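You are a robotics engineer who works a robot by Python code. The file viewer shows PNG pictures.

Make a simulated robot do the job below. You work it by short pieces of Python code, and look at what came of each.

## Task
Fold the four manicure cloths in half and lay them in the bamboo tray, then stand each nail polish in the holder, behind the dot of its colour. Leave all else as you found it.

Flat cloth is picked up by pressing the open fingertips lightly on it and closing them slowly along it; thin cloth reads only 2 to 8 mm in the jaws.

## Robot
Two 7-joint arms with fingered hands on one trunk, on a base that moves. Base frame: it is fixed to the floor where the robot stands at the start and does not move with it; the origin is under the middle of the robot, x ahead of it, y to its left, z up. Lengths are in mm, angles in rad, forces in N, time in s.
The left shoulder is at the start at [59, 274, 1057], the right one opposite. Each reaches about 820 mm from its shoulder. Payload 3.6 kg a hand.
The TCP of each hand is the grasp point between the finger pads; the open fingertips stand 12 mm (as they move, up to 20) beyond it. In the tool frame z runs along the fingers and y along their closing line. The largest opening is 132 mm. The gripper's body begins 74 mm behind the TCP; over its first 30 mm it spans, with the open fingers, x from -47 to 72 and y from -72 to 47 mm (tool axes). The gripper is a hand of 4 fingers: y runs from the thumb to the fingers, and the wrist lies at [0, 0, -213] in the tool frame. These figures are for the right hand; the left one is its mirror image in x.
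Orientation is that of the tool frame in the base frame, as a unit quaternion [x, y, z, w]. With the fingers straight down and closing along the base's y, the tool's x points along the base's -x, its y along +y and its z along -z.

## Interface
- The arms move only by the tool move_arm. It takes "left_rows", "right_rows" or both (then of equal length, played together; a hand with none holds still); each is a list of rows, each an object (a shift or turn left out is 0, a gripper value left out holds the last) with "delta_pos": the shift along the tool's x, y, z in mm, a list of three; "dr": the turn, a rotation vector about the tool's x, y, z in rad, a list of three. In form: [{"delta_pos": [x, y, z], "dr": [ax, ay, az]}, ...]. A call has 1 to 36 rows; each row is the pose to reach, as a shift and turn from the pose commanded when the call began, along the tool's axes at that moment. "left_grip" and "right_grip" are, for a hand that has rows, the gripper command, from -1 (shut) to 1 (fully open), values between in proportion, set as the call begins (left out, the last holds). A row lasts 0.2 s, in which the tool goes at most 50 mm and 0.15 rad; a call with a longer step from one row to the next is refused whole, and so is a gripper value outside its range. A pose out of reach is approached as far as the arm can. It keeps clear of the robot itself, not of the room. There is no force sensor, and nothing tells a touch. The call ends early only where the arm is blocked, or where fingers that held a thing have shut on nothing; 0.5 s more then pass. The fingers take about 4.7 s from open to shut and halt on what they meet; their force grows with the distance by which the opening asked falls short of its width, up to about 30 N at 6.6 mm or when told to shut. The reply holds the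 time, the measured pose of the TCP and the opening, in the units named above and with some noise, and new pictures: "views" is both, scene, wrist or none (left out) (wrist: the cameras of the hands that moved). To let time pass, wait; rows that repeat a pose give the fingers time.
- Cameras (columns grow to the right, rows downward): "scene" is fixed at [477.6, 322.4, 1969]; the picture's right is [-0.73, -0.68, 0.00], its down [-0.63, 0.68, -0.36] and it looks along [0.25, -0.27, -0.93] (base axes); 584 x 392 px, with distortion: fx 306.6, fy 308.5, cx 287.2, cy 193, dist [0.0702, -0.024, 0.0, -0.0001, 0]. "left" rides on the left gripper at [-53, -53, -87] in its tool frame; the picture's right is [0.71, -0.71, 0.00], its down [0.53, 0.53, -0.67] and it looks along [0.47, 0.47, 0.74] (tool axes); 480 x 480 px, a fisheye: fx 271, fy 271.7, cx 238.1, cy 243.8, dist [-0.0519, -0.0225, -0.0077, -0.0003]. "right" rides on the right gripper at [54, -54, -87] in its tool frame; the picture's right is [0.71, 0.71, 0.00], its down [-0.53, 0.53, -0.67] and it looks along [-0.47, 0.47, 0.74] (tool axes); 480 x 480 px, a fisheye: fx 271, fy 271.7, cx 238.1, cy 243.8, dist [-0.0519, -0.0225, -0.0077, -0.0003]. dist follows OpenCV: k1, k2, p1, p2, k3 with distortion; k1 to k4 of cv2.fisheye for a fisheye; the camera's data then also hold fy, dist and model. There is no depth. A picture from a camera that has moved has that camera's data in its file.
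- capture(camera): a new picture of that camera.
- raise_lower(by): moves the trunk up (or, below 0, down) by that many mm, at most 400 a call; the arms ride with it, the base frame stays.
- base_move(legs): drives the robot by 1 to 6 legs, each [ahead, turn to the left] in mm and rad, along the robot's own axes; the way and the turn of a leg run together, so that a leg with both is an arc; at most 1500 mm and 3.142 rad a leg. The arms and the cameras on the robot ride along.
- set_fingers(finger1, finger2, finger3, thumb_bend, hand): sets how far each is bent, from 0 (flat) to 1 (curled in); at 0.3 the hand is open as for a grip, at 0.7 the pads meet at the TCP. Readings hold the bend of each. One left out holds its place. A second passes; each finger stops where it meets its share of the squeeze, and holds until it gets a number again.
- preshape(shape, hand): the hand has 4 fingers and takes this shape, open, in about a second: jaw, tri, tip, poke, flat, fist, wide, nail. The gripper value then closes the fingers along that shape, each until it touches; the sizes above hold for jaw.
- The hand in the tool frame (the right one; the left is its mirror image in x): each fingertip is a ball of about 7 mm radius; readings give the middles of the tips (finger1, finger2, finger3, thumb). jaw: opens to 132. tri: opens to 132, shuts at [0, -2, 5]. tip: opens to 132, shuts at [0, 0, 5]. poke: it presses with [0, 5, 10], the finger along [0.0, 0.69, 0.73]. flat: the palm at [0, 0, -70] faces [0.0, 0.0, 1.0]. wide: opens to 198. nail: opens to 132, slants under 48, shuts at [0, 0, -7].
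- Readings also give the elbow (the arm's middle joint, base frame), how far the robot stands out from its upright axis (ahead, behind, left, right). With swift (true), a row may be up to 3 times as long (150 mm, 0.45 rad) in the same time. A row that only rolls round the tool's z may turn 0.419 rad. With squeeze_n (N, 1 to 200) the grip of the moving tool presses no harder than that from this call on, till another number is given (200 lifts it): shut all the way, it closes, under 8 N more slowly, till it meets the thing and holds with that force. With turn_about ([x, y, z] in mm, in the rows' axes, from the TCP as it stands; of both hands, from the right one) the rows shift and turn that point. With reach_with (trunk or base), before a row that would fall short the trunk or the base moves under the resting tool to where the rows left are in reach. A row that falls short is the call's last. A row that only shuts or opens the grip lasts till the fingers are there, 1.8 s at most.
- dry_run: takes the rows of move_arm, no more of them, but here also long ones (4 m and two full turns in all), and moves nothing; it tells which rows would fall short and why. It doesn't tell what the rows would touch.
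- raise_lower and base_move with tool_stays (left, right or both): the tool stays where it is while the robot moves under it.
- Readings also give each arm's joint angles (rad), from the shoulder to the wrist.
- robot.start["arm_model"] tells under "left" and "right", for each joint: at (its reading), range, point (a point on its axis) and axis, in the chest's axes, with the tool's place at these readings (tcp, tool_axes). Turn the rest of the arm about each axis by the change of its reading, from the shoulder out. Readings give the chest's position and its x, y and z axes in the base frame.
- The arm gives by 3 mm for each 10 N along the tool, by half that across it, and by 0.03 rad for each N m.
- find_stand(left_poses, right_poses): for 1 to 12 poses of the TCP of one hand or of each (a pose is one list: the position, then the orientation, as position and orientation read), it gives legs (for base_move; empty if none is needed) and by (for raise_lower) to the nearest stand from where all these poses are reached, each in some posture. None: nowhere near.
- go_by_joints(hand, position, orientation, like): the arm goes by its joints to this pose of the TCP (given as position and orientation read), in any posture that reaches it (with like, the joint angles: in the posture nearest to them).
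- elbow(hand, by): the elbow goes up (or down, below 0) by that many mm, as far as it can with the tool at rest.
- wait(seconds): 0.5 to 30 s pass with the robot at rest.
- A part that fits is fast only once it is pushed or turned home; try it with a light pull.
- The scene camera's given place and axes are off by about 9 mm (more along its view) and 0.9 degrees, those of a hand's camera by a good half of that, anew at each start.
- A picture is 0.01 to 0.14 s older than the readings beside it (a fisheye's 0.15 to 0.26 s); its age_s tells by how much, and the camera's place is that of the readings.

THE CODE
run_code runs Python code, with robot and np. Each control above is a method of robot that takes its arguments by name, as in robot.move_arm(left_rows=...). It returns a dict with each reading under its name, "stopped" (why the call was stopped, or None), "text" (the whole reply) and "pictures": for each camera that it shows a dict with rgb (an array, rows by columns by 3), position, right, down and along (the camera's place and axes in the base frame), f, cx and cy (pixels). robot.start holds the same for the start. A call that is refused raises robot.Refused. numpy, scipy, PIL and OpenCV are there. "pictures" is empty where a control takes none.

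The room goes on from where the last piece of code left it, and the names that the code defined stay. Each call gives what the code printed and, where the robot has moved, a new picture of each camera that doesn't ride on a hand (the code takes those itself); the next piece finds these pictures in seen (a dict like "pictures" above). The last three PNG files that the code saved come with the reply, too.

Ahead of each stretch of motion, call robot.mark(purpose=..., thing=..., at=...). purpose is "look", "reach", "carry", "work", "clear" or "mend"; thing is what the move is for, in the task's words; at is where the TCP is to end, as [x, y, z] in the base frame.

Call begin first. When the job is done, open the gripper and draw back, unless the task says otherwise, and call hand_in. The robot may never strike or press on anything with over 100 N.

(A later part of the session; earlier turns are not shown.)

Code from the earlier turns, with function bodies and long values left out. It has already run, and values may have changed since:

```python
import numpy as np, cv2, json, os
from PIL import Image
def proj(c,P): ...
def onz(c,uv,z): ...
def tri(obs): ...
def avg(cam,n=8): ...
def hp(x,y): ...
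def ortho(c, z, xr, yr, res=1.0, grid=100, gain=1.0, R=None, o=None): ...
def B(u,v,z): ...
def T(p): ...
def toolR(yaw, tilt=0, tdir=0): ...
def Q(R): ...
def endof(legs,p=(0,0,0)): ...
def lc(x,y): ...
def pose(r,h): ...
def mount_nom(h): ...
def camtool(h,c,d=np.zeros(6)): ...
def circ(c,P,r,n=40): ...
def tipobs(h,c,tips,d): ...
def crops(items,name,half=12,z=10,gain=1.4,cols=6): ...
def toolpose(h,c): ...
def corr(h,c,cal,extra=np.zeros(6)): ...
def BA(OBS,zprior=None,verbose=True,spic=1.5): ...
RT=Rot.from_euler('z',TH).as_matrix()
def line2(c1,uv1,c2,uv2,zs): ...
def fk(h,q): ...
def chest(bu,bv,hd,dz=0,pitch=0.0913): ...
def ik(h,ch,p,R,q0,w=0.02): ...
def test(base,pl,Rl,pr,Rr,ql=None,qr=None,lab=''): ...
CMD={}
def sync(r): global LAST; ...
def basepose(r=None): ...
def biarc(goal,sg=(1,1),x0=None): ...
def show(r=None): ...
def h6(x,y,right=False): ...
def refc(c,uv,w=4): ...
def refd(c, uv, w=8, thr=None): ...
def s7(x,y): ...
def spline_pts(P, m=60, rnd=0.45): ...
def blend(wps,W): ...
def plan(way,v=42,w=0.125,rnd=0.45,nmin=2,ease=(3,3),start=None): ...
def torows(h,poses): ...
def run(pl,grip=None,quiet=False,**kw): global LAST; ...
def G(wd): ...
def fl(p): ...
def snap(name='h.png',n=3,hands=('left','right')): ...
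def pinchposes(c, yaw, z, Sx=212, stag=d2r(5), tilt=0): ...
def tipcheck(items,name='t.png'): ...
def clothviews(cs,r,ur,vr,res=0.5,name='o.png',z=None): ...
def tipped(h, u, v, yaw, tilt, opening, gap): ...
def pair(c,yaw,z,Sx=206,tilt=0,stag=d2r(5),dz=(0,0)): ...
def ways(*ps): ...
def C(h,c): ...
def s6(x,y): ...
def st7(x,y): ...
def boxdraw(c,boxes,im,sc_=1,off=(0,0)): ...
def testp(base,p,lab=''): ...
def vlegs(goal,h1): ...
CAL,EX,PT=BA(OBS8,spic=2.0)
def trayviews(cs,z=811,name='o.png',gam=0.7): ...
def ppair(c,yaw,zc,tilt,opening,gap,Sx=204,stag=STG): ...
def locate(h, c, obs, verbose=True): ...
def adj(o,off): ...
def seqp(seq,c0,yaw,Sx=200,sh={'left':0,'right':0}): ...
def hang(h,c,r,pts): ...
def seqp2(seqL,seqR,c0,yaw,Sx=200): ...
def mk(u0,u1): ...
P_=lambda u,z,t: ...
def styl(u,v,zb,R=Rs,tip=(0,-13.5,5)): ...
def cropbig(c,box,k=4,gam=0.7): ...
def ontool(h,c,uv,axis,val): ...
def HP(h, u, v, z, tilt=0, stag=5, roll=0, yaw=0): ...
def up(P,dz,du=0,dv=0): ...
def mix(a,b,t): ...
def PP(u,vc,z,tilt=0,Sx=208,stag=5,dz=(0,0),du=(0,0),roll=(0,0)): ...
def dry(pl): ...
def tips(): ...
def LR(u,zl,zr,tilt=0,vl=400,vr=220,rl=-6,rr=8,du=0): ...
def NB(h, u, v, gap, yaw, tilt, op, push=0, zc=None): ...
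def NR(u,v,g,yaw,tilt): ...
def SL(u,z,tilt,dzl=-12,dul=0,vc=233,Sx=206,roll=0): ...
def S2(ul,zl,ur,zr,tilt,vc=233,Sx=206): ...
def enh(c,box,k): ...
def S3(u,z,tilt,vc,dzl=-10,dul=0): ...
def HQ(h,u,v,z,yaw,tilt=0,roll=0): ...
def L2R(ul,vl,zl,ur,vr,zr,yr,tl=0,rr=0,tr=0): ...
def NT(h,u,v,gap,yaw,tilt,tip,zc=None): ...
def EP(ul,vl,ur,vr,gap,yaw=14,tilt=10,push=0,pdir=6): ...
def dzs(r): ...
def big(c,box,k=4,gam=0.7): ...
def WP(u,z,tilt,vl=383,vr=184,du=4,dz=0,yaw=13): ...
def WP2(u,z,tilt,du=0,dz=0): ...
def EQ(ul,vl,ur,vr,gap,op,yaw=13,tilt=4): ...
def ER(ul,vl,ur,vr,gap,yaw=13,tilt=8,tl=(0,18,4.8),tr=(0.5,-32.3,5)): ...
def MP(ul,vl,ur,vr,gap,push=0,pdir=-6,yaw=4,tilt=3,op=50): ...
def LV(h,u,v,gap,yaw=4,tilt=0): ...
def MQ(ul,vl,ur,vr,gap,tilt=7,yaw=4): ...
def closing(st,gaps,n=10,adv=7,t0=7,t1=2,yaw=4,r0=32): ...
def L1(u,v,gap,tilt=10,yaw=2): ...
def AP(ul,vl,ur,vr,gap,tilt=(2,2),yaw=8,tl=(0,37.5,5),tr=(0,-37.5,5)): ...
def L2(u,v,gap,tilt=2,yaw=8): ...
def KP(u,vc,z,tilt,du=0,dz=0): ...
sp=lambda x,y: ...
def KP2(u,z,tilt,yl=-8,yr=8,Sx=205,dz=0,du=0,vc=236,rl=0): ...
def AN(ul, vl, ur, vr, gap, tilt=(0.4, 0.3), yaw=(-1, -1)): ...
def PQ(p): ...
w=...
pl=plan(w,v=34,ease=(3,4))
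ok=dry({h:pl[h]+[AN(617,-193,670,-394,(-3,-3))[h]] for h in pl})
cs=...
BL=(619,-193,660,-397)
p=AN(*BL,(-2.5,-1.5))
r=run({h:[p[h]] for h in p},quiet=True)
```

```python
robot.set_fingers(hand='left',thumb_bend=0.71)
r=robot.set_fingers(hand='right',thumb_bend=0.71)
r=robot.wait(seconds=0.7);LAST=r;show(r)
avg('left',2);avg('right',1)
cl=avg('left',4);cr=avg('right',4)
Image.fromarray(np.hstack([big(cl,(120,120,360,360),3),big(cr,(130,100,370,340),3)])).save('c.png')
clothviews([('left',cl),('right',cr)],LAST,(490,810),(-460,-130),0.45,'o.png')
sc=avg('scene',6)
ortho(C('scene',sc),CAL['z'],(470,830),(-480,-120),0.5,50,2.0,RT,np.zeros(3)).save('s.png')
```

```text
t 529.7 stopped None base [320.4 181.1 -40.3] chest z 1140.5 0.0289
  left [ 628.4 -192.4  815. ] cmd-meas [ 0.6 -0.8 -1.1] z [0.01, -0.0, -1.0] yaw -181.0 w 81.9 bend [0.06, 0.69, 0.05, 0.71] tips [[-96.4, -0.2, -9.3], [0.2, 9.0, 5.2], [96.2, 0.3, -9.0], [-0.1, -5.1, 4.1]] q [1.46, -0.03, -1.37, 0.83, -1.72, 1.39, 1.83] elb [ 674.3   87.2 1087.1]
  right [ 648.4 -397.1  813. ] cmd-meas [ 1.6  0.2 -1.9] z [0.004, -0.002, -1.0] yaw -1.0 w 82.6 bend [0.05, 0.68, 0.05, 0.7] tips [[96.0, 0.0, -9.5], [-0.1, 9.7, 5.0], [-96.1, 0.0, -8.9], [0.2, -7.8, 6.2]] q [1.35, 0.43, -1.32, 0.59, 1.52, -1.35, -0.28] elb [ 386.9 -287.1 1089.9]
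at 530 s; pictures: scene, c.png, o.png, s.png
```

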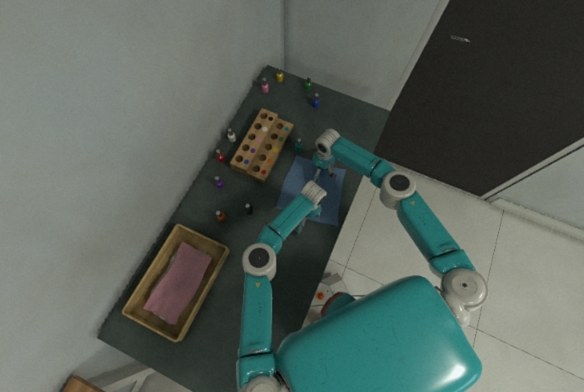

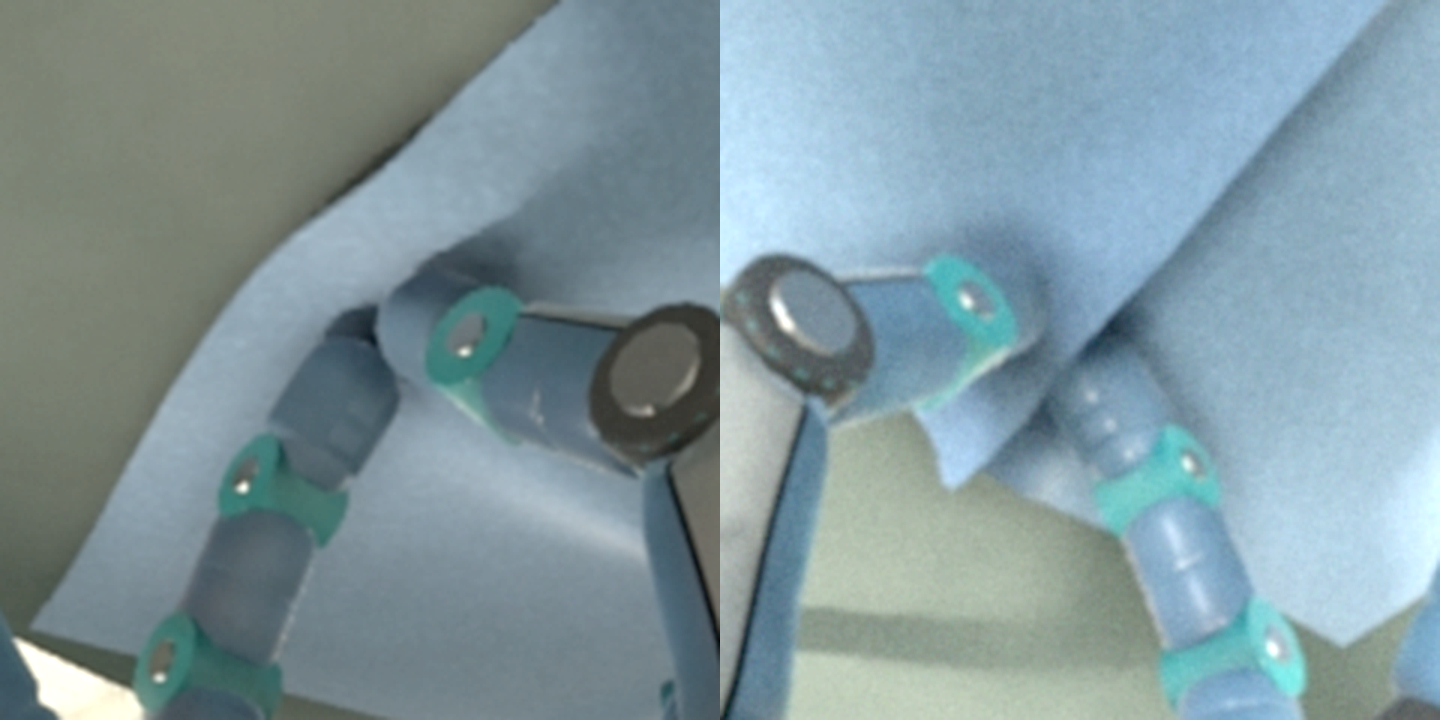

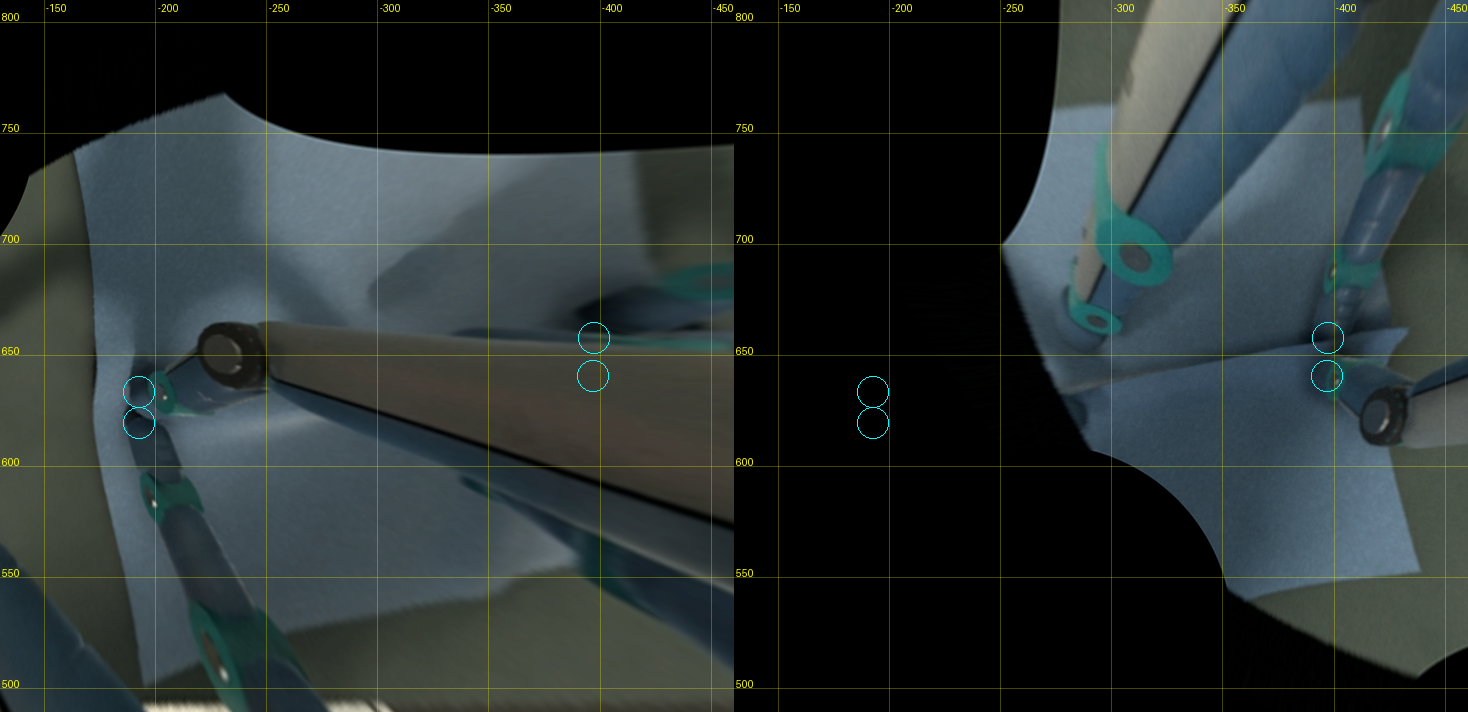

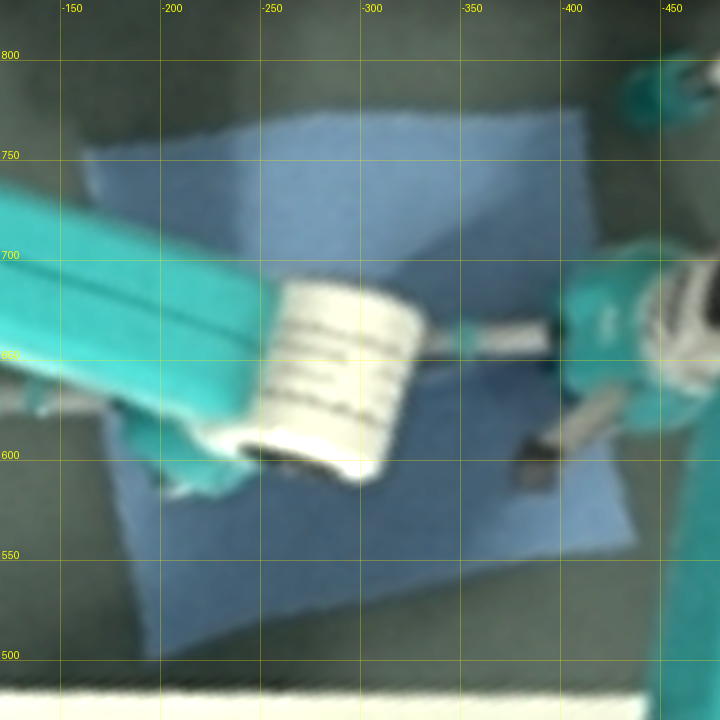

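```python
robot.mark(purpose='mend',thing='blue manicure cloth',at=B(613,-197,815).tolist())
def L3(u,v,gap,tilt): return NT('left',u,v,gap,2,tilt,[0,10,5.3])
pL,RL=CMD['left']
r=run(plan({'left':[(pL+B(0,0,9),RL),L3(604,-197,9,4)]},v=10,ease=(1,1)),quiet=True)
r=robot.set_fingers(hand='left',thumb_bend=0.46,finger2=0.68)
r=run(plan({'left':[L3(604,-197,-3.3,1.8)]},v=5,ease=(0,3)));print(dzs(r))
avg('left',2)
cl=avg('left',4)
Image.fromarray(big(cl,(100,50,460,360),3)).save('c.png')
clothviews([('left',cl)],LAST,(490,780),(-340,-130),0.35,'o.png')
```

```text
note: ["left joints allow a turn about the tool's z of: [4.887, -1.047]"]
t 533.3 stopped None base [320.4 181.1 -40.3] chest z 1140.5 0.0289
  left [ 613.9 -197.4  815. ] cmd-meas [-0.1  0.7 -1.7] z [0.031, -0.001, -1.0] yaw -178.1 w 92.5 bend [0.06, 0.69, 0.05, 0.46] tips [[-96.4, -0.2, -9.3], [0.2, 9.0, 5.2], [96.2, 0.3, -9.0], [-0.6, -46.5, 5.4]] q [1.48, -0.08, -1.38, 0.81, -1.73, 1.39, 1.91] elb [ 662.    81.5 1087. ]
  right [ 648.5 -397.1  812.9] cmd-meas [ 1.5  0.3 -1.8] z [0.004, -0.002, -1.0] yaw -1.0 w 82.6 bend [0.05, 0.68, 0.05, 0.7] tips [[96.0, 0.0, -9.5], [-0.1, 9.7, 5.0], [-96.1, 0.0, -8.9], [0.2, -7.8, 6.2]] q [1.35, 0.43, -1.31, 0.59, 1.52, -1.35, -0.28] elb [ 386.9 -287.1 1089.9]
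  note: ["left joints allow a turn about the tool's z of: [4.887, -1.047]"]
{'left': 1.69, 'right': 1.75}
at 533 s; pictures: scene, c.png, o.png
```

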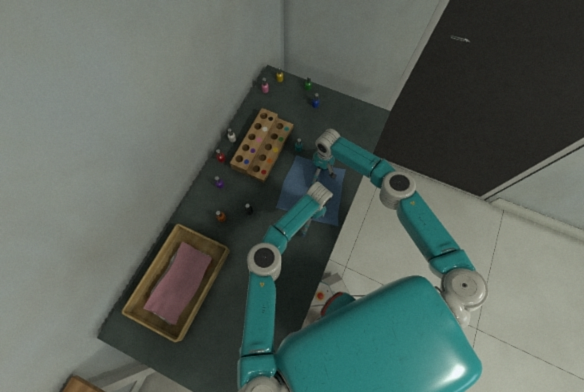

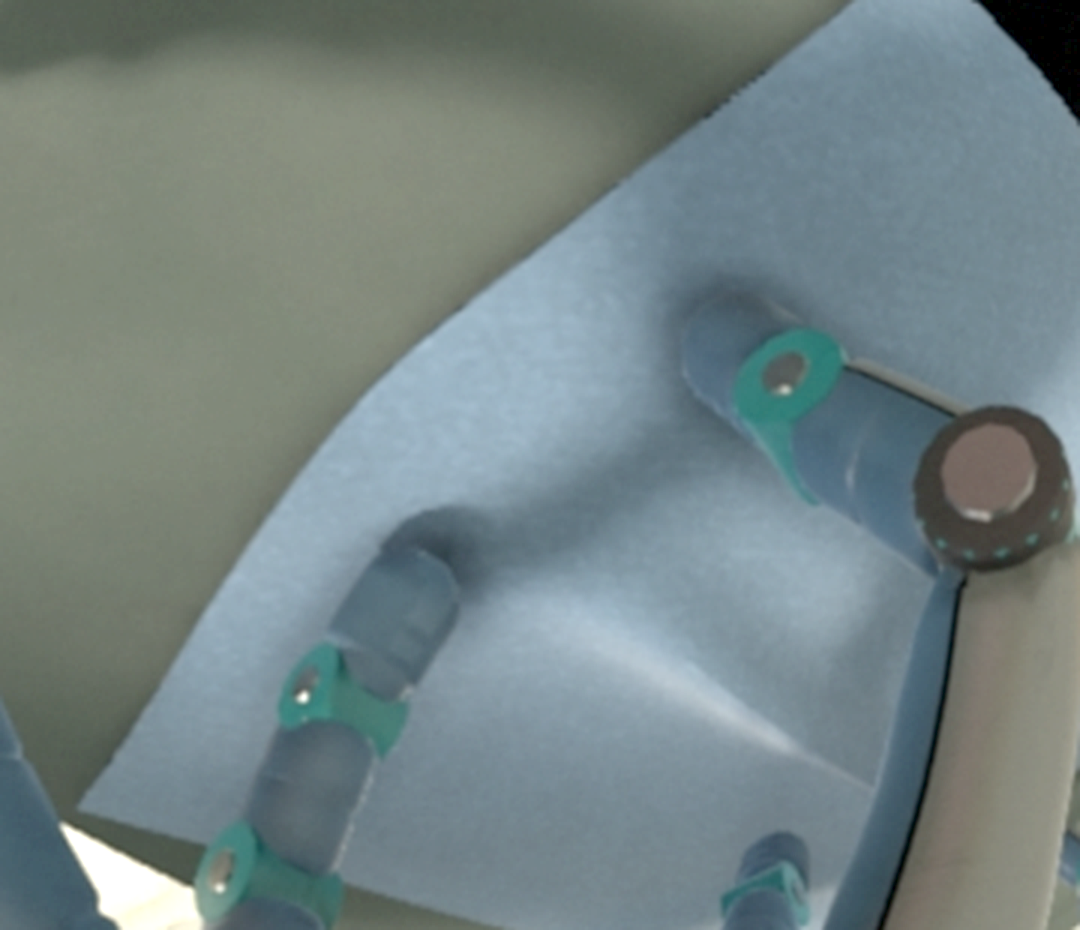

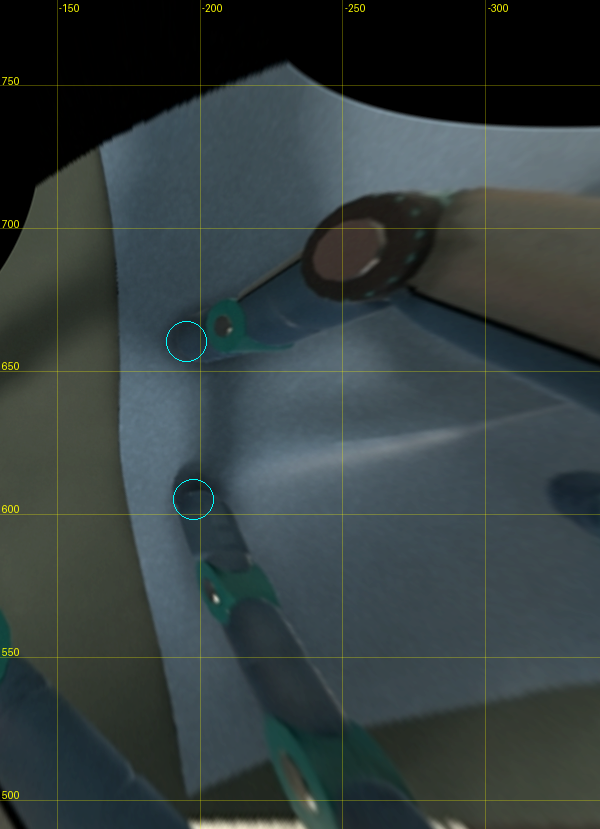

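```python
r=run({'left':[L3(604,-197,-3.4,1.2)]},quiet=True);print(dzs(r))
r=robot.set_fingers(hand='left',thumb_bend=0.71)
r=robot.wait(seconds=0.7);LAST=r;show(r)
avg('left',2)
cl=avg('left',4)
Image.fromarray(big(cl,(100,50,460,360),3)).save('c.png')
clothviews([('left',cl)],LAST,(490,780),(-340,-130),0.35,'o.png')
sc=avg('scene',6)
ortho(C('scene',sc),CAL['z'],(470,830),(-480,-120),0.5,50,2.0,RT,np.zeros(3)).save('s.png')
```

```text
note: ["left joints allow a turn about the tool's z of: [4.887, -1.047]"]
{'left': 1.39, 'right': 1.75}
t 535.8 stopped None base [320.4 181.1 -40.3] chest z 1140.5 0.029
  left [ 616.2 -197.7  816. ] cmd-meas [-2.3  1.  -2.9] z [0.025, 0.004, -1.0] yaw -177.9 w 82.9 bend [0.06, 0.68, 0.05, 0.7] tips [[-96.4, -0.2, -9.3], [0.3, 10.8, 5.1], [96.2, 0.3, -9.0], [-0.1, -10.4, 6.4]] q [1.48, -0.08, -1.38, 0.8, -1.72, 1.39, 1.89] elb [ 662.    81.5 1087.8]
  right [ 648.6 -397.1  812.8] cmd-meas [ 1.4  0.3 -1.7] z [0.004, -0.002, -1.0] yaw -1.0 w 82.6 bend [0.05, 0.68, 0.05, 0.7] tips [[96.0, 0.0, -9.5], [-0.1, 9.7, 5.0], [-96.1, 0.0, -8.9], [0.2, -7.8, 6.2]] q [1.35, 0.43, -1.31, 0.59, 1.52, -1.35, -0.28] elb [ 386.9 -287.1 1089.9]
at 536 s; pictures: scene, c.png, o.png, s.png
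```

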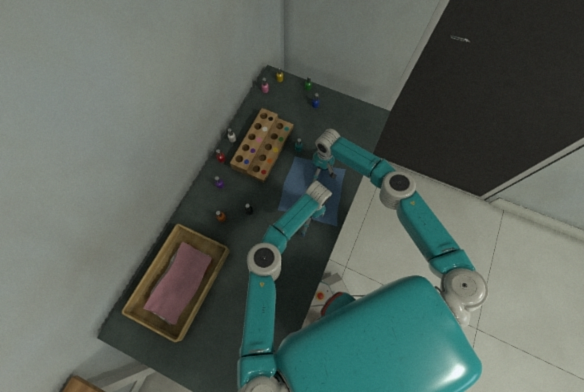

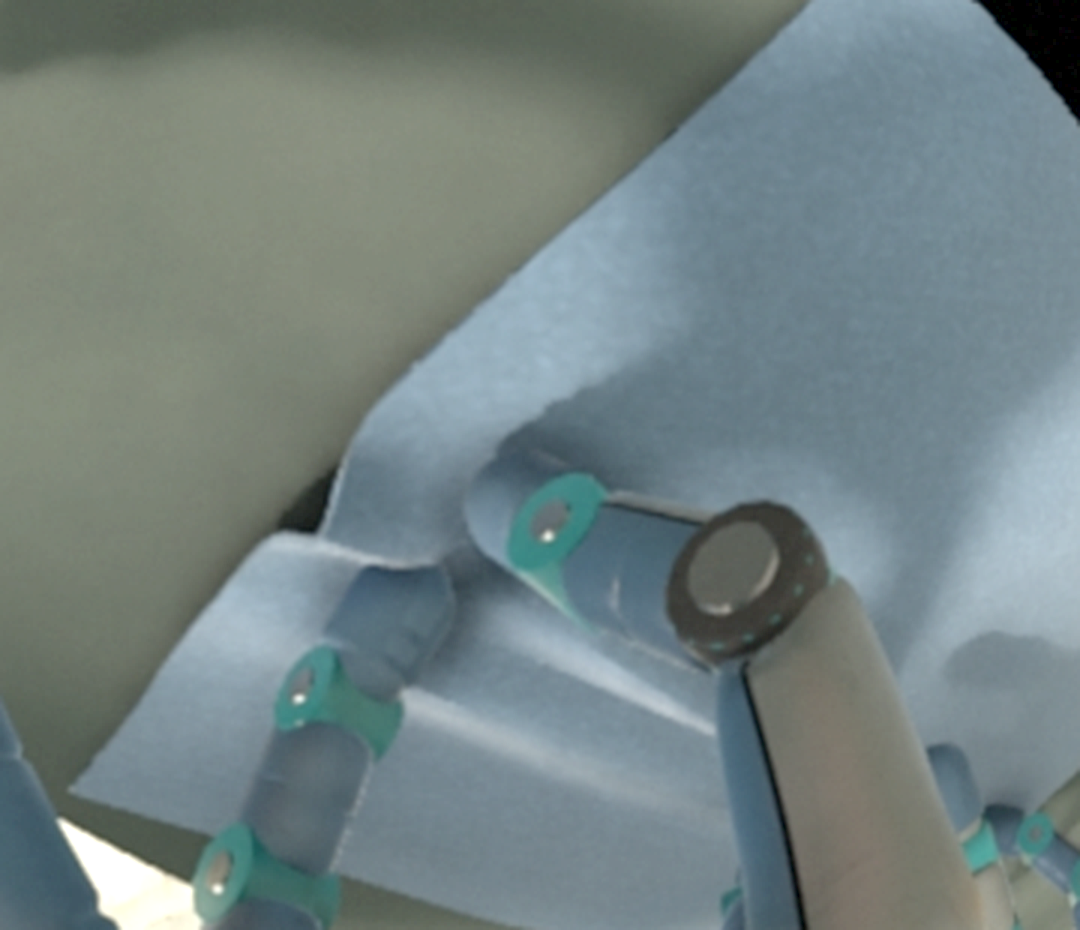

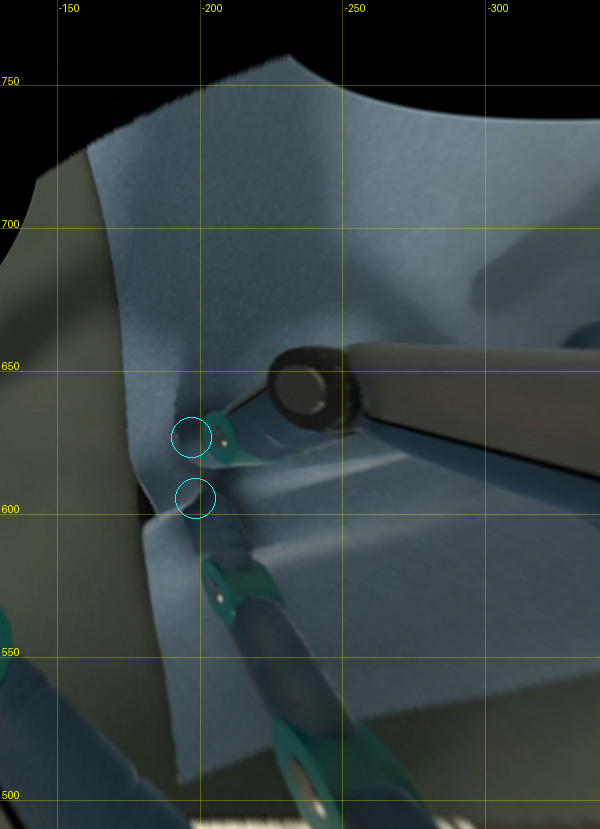

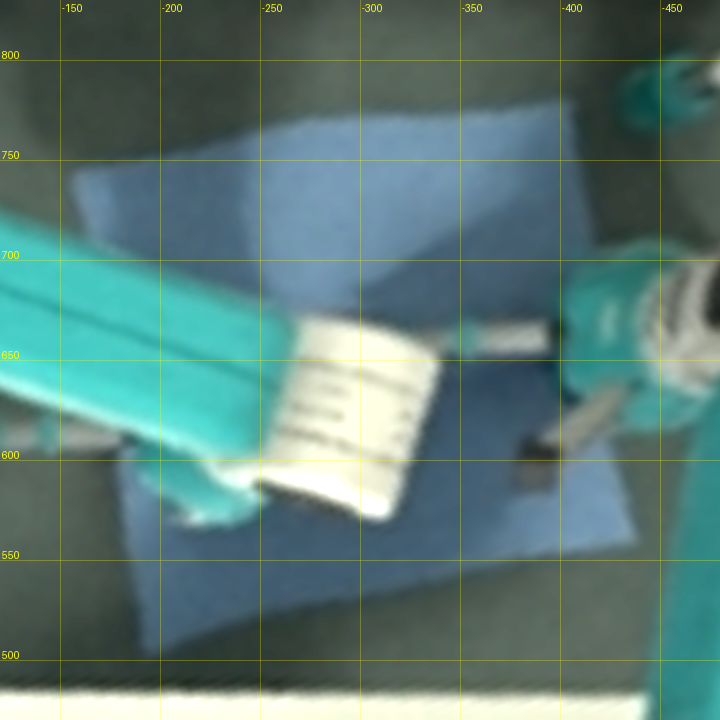

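```python
robot.mark(purpose='work',thing='blue manicure cloth',at=B(650,-395,1020).tolist())
pl={h:[(CMD[h][0]+B(0,0,z),CMD[h][1]) for z in (0.5,1.5,4,9,17,27,35)] for h in CMD}
r=run(pl,grip=-1,squeeze_n=14)
avg('left',2);avg('right',1)
cs=snap('h.png',3)
```

```text
t 538.5 stopped None base [320.4 181.1 -40.3] chest z 1140.4 0.0297
  left [ 614.1 -197.1  848.4] cmd-meas [-0.2  0.5 -0.3] z [0.022, 0.001, -1.0] yaw -177.9 w 0.0 bend [0.25, 0.71, 0.26, 0.7] tips [[-77.3, -0.2, 4.4], [0.1, 3.9, 5.2], [77.2, 0.4, 3.8], [-0.1, -5.8, 4.4]] q [1.52, -0.03, -1.35, 0.88, -1.7, 1.44, 1.94] elb [ 672.8   82.4 1105. ]
  right [ 650.2 -396.5  846. ] cmd-meas [-0.3 -0.3  0.1] z [0.008, -0.001, -1.0] yaw -1.0 w 0.0 bend [0.28, 0.68, 0.27, 0.7] tips [[75.3, -0.3, 3.7], [-0.2, 7.0, 7.0], [-74.3, -0.6, 4.2], [0.4, -3.1, 4.8]] q [1.38, 0.49, -1.29, 0.69, 1.52, -1.4, -0.22] elb [ 379.  -299.2 1107.8]
  note: ["left joints allow a turn about the tool's z of: [4.887, -1.047]", "right joints allow a turn about the tool's z of: [3.142, -2.793]"]
at 539 s; pictures: scene, h.png
```

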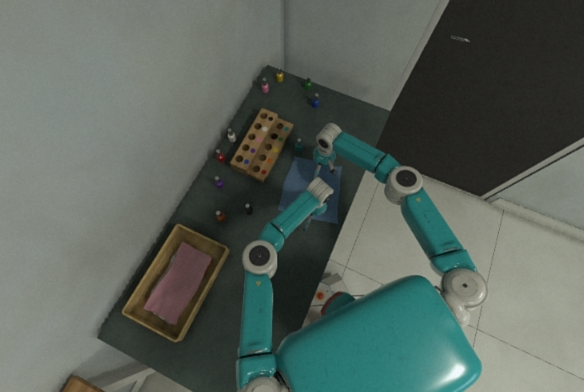

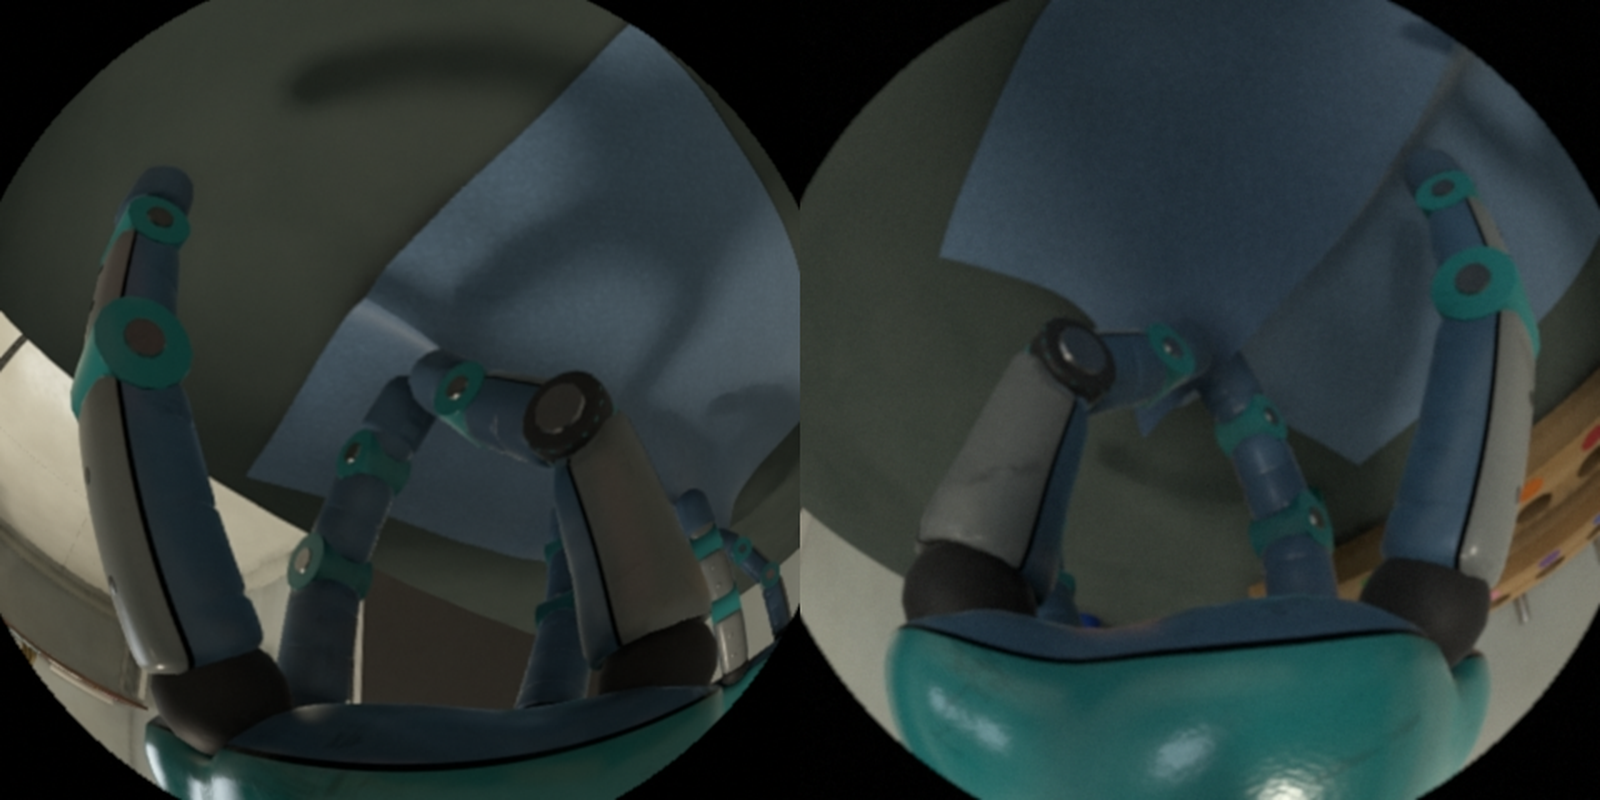

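```python
cl=avg('left',5)
Image.fromarray(big(cl,(100,0,470,360),3)).save('c.png')
clothviews([('left',cl)],LAST,(490,780),(-380,-130),0.35,'o.png')
sc=avg('scene',6)
ortho(C('scene',sc),CAL['z'],(470,830),(-480,-120),0.5,50,2.0,RT,np.zeros(3)).save('s.png')
```

```text
at 539 s; pictures: c.png, o.png, s.png
```

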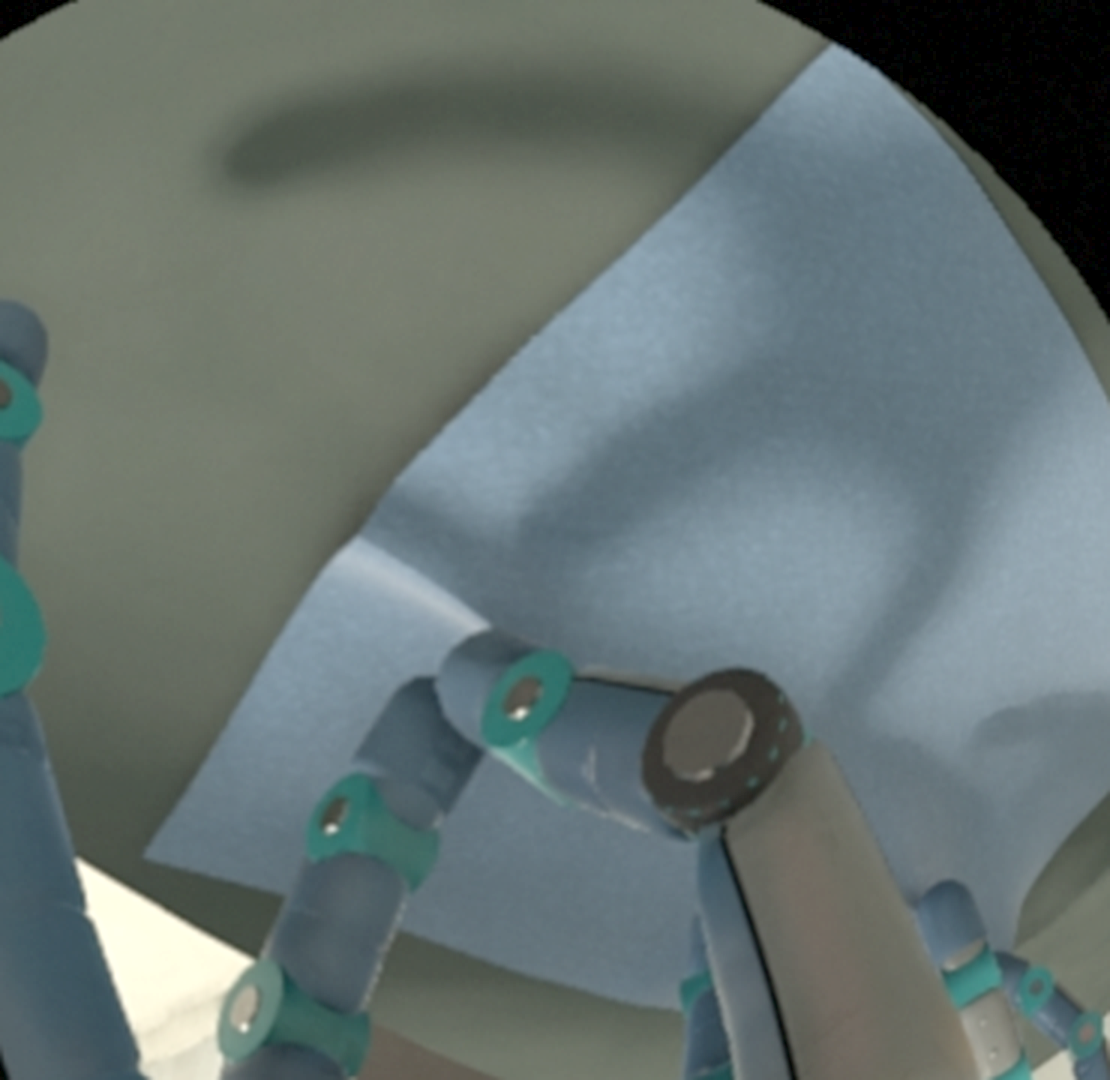

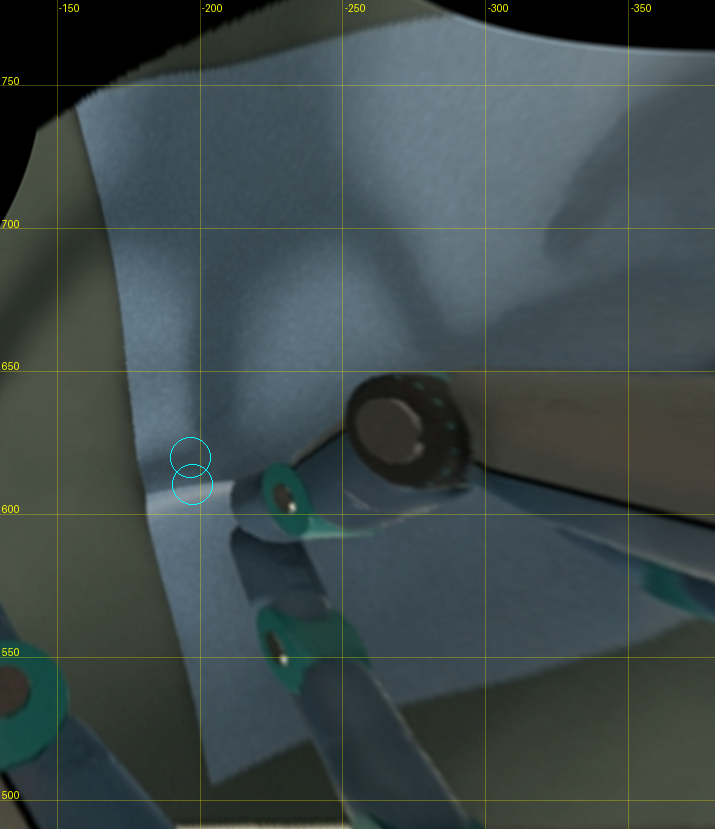

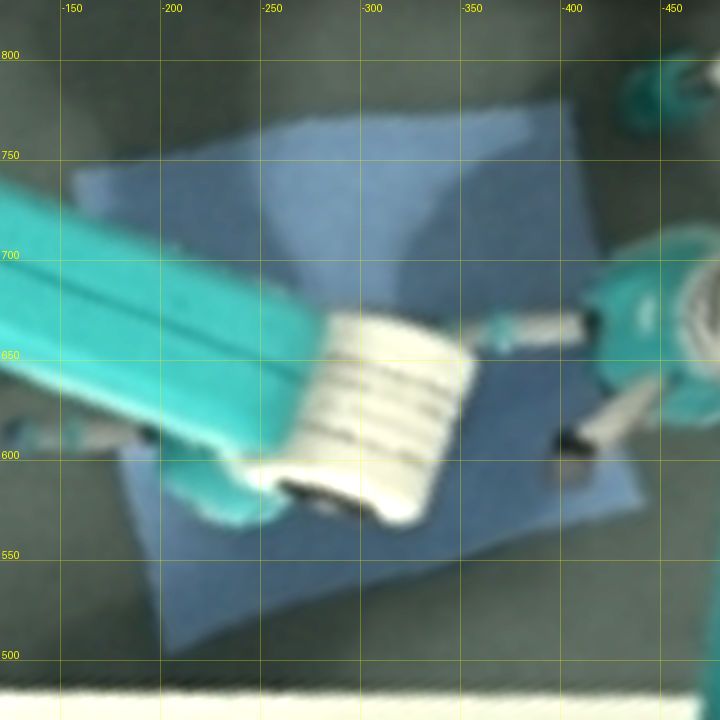

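```python
robot.mark(purpose='mend',thing='blue manicure cloth',at=B(617,-200,815).tolist())
def L3(u,v,gap,tilt,yaw=10): return NT('left',u,v,gap,yaw,tilt,[0,10,5.3])
pl=plan({'left':[L3(606,-202,8,1.5),L3(606,-202,-3.6,0.6)]},v=8,w=0.06,ease=(1,4))
if dry(pl):
    r=robot.set_fingers(hand='left',thumb_bend=0.40,finger2=0.68,finger1=0.05,finger3=0.05)
    r=run(pl,squeeze_n=200);print(dzs(r))
    avg('left',2)
    cl=avg('left',4)
    Image.fromarray(big(cl,(100,50,460,360),3)).save('c.png')
    clothviews([('left',cl)],LAST,(490,780),(-340,-130),0.35,'o.png')
```

```text
dry 6 ok
t 542.0 stopped None base [320.4 181.1 -40.3] chest z 1140.4 0.0297
  left [ 615.5 -200.5  816.3] cmd-meas [ 0.3  0.2 -3.5] z [0.021, 0.0, -1.0] yaw -170.1 w 99.2 bend [0.0, 0.68, 0.08, 0.42] tips [[-97.8, -0.5, -11.0], [0.9, 9.4, 4.2], [94.8, -0.1, -8.9], [-0.2, -55.7, 5.1]] q [1.48, -0.09, -1.37, 0.78, -1.72, 1.39, 2.02] elb [ 658.2   79.6 1088.1]
  right [ 650.  -396.4  845.6] cmd-meas [-0.1 -0.4  0.5] z [0.007, 0.0, -1.0] yaw -1.0 w 0.0 bend [0.28, 0.68, 0.27, 0.7] tips [[75.3, -0.3, 3.7], [-0.2, 7.0, 7.0], [-74.3, -0.6, 4.2], [0.4, -3.1, 4.8]] q [1.38, 0.49, -1.3, 0.69, 1.52, -1.4, -0.22] elb [ 378.7 -299.2 1106.9]
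  note: ["left joints allow a turn about the tool's z of: [4.887, -0.873]"]
{'left': 3.5, 'right': -0.55}
at 542 s; pictures: scene, c.png, o.png
```

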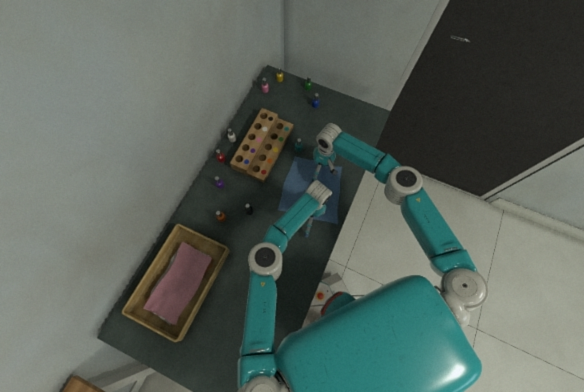

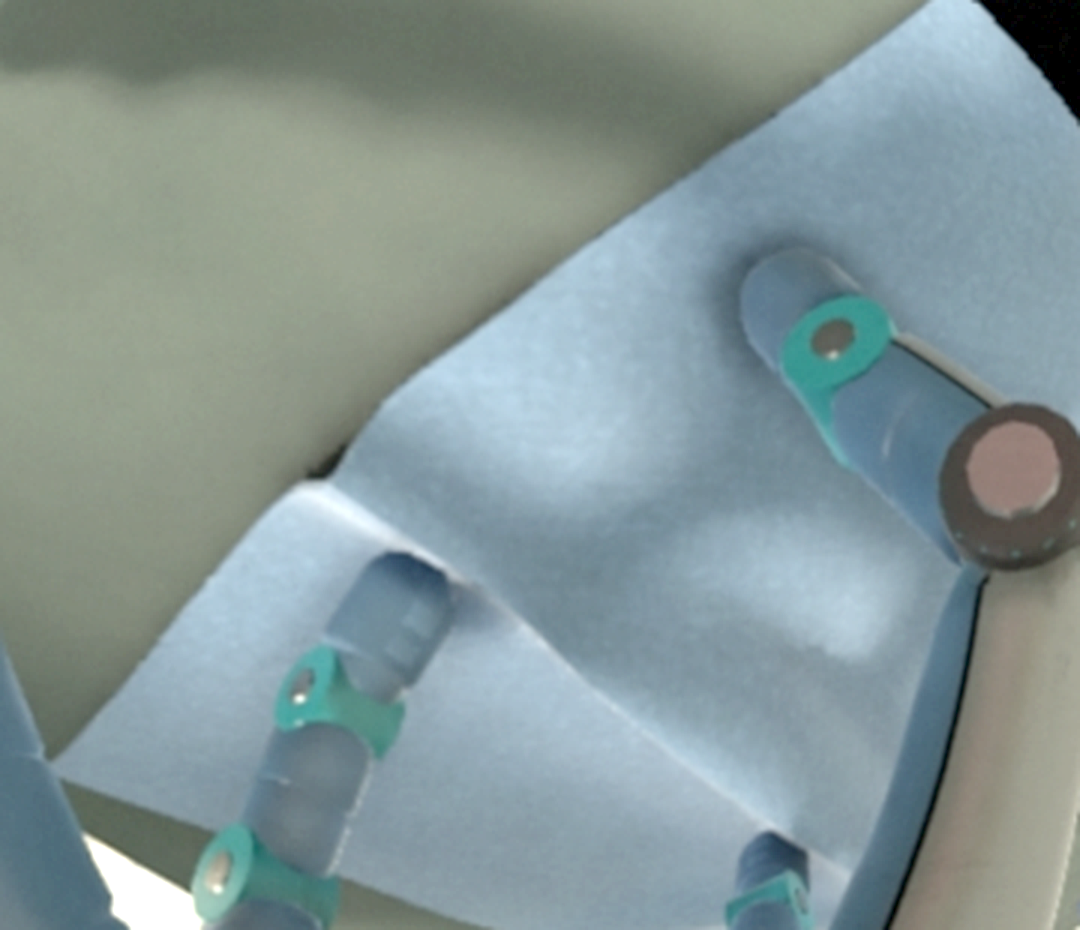

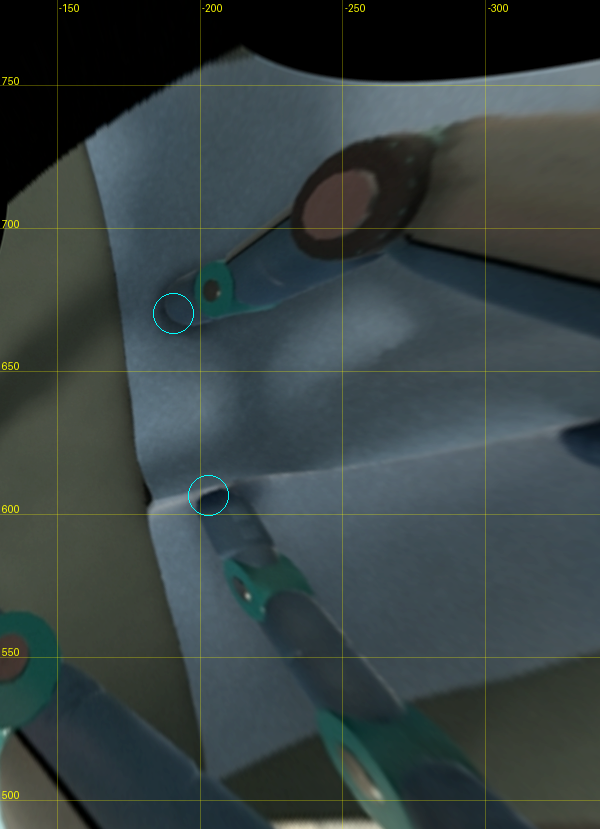

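```python
import inspect
show()
print(LAST.keys())
```

```text
t 542.0 stopped None base [320.4 181.1 -40.3] chest z 1140.4 0.0297
  left [ 615.5 -200.5  816.3] cmd-meas [ 0.3  0.2 -3.5] z [0.021, 0.0, -1.0] yaw -170.1 w 99.2 bend [0.0, 0.68, 0.08, 0.42] tips [[-97.8, -0.5, -11.0], [0.9, 9.4, 4.2], [94.8, -0.1, -8.9], [-0.2, -55.7, 5.1]] q [1.48, -0.09, -1.37, 0.78, -1.72, 1.39, 2.02] elb [ 658.2   79.6 1088.1]
  right [ 650.  -396.4  845.6] cmd-meas [-0.1 -0.4  0.5] z [0.007, 0.0, -1.0] yaw -1.0 w 0.0 bend [0.28, 0.68, 0.27, 0.7] tips [[75.3, -0.3, 3.7], [-0.2, 7.0, 7.0], [-74.3, -0.6, 4.2], [0.4, -3.1, 4.8]] q [1.38, 0.49, -1.3, 0.69, 1.52, -1.4, -0.22] elb [ 378.7 -299.2 1106.9]
dict_keys(['stopped', 'text', 'time_s', 'left_position', 'left_orientation', 'left_gripper_width', 'left_shape', 'left_bend', 'left_fingertips', 'left_joint angles', 'left_elbow', 'right_position', 'right_orientation', 'right_gripper_width', 'right_shape', 'right_bend', 'right_fingertips', 'right_joint angles', 'right_elbow', "left joints allow a turn about the tool's z of", 'trunk travel left (down, up)', 'robot x, y, heading', 'stands out', 'chest position', 'chest axes', 'pictures'])
at 542 s; pictures: none, as the robot has not moved
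```

```python
cs=snap('h.png',4)
BL20=cs
clothviews([('left',cs[0]),('right',cs[1])],LAST,(480,780),(-460,-120),0.5,'o.png')
Image.fromarray(big(cs[0],(90,150,400,460),3)).save('b.png')
```

```text
at 542 s; pictures: h.png, o.png, b.png
```

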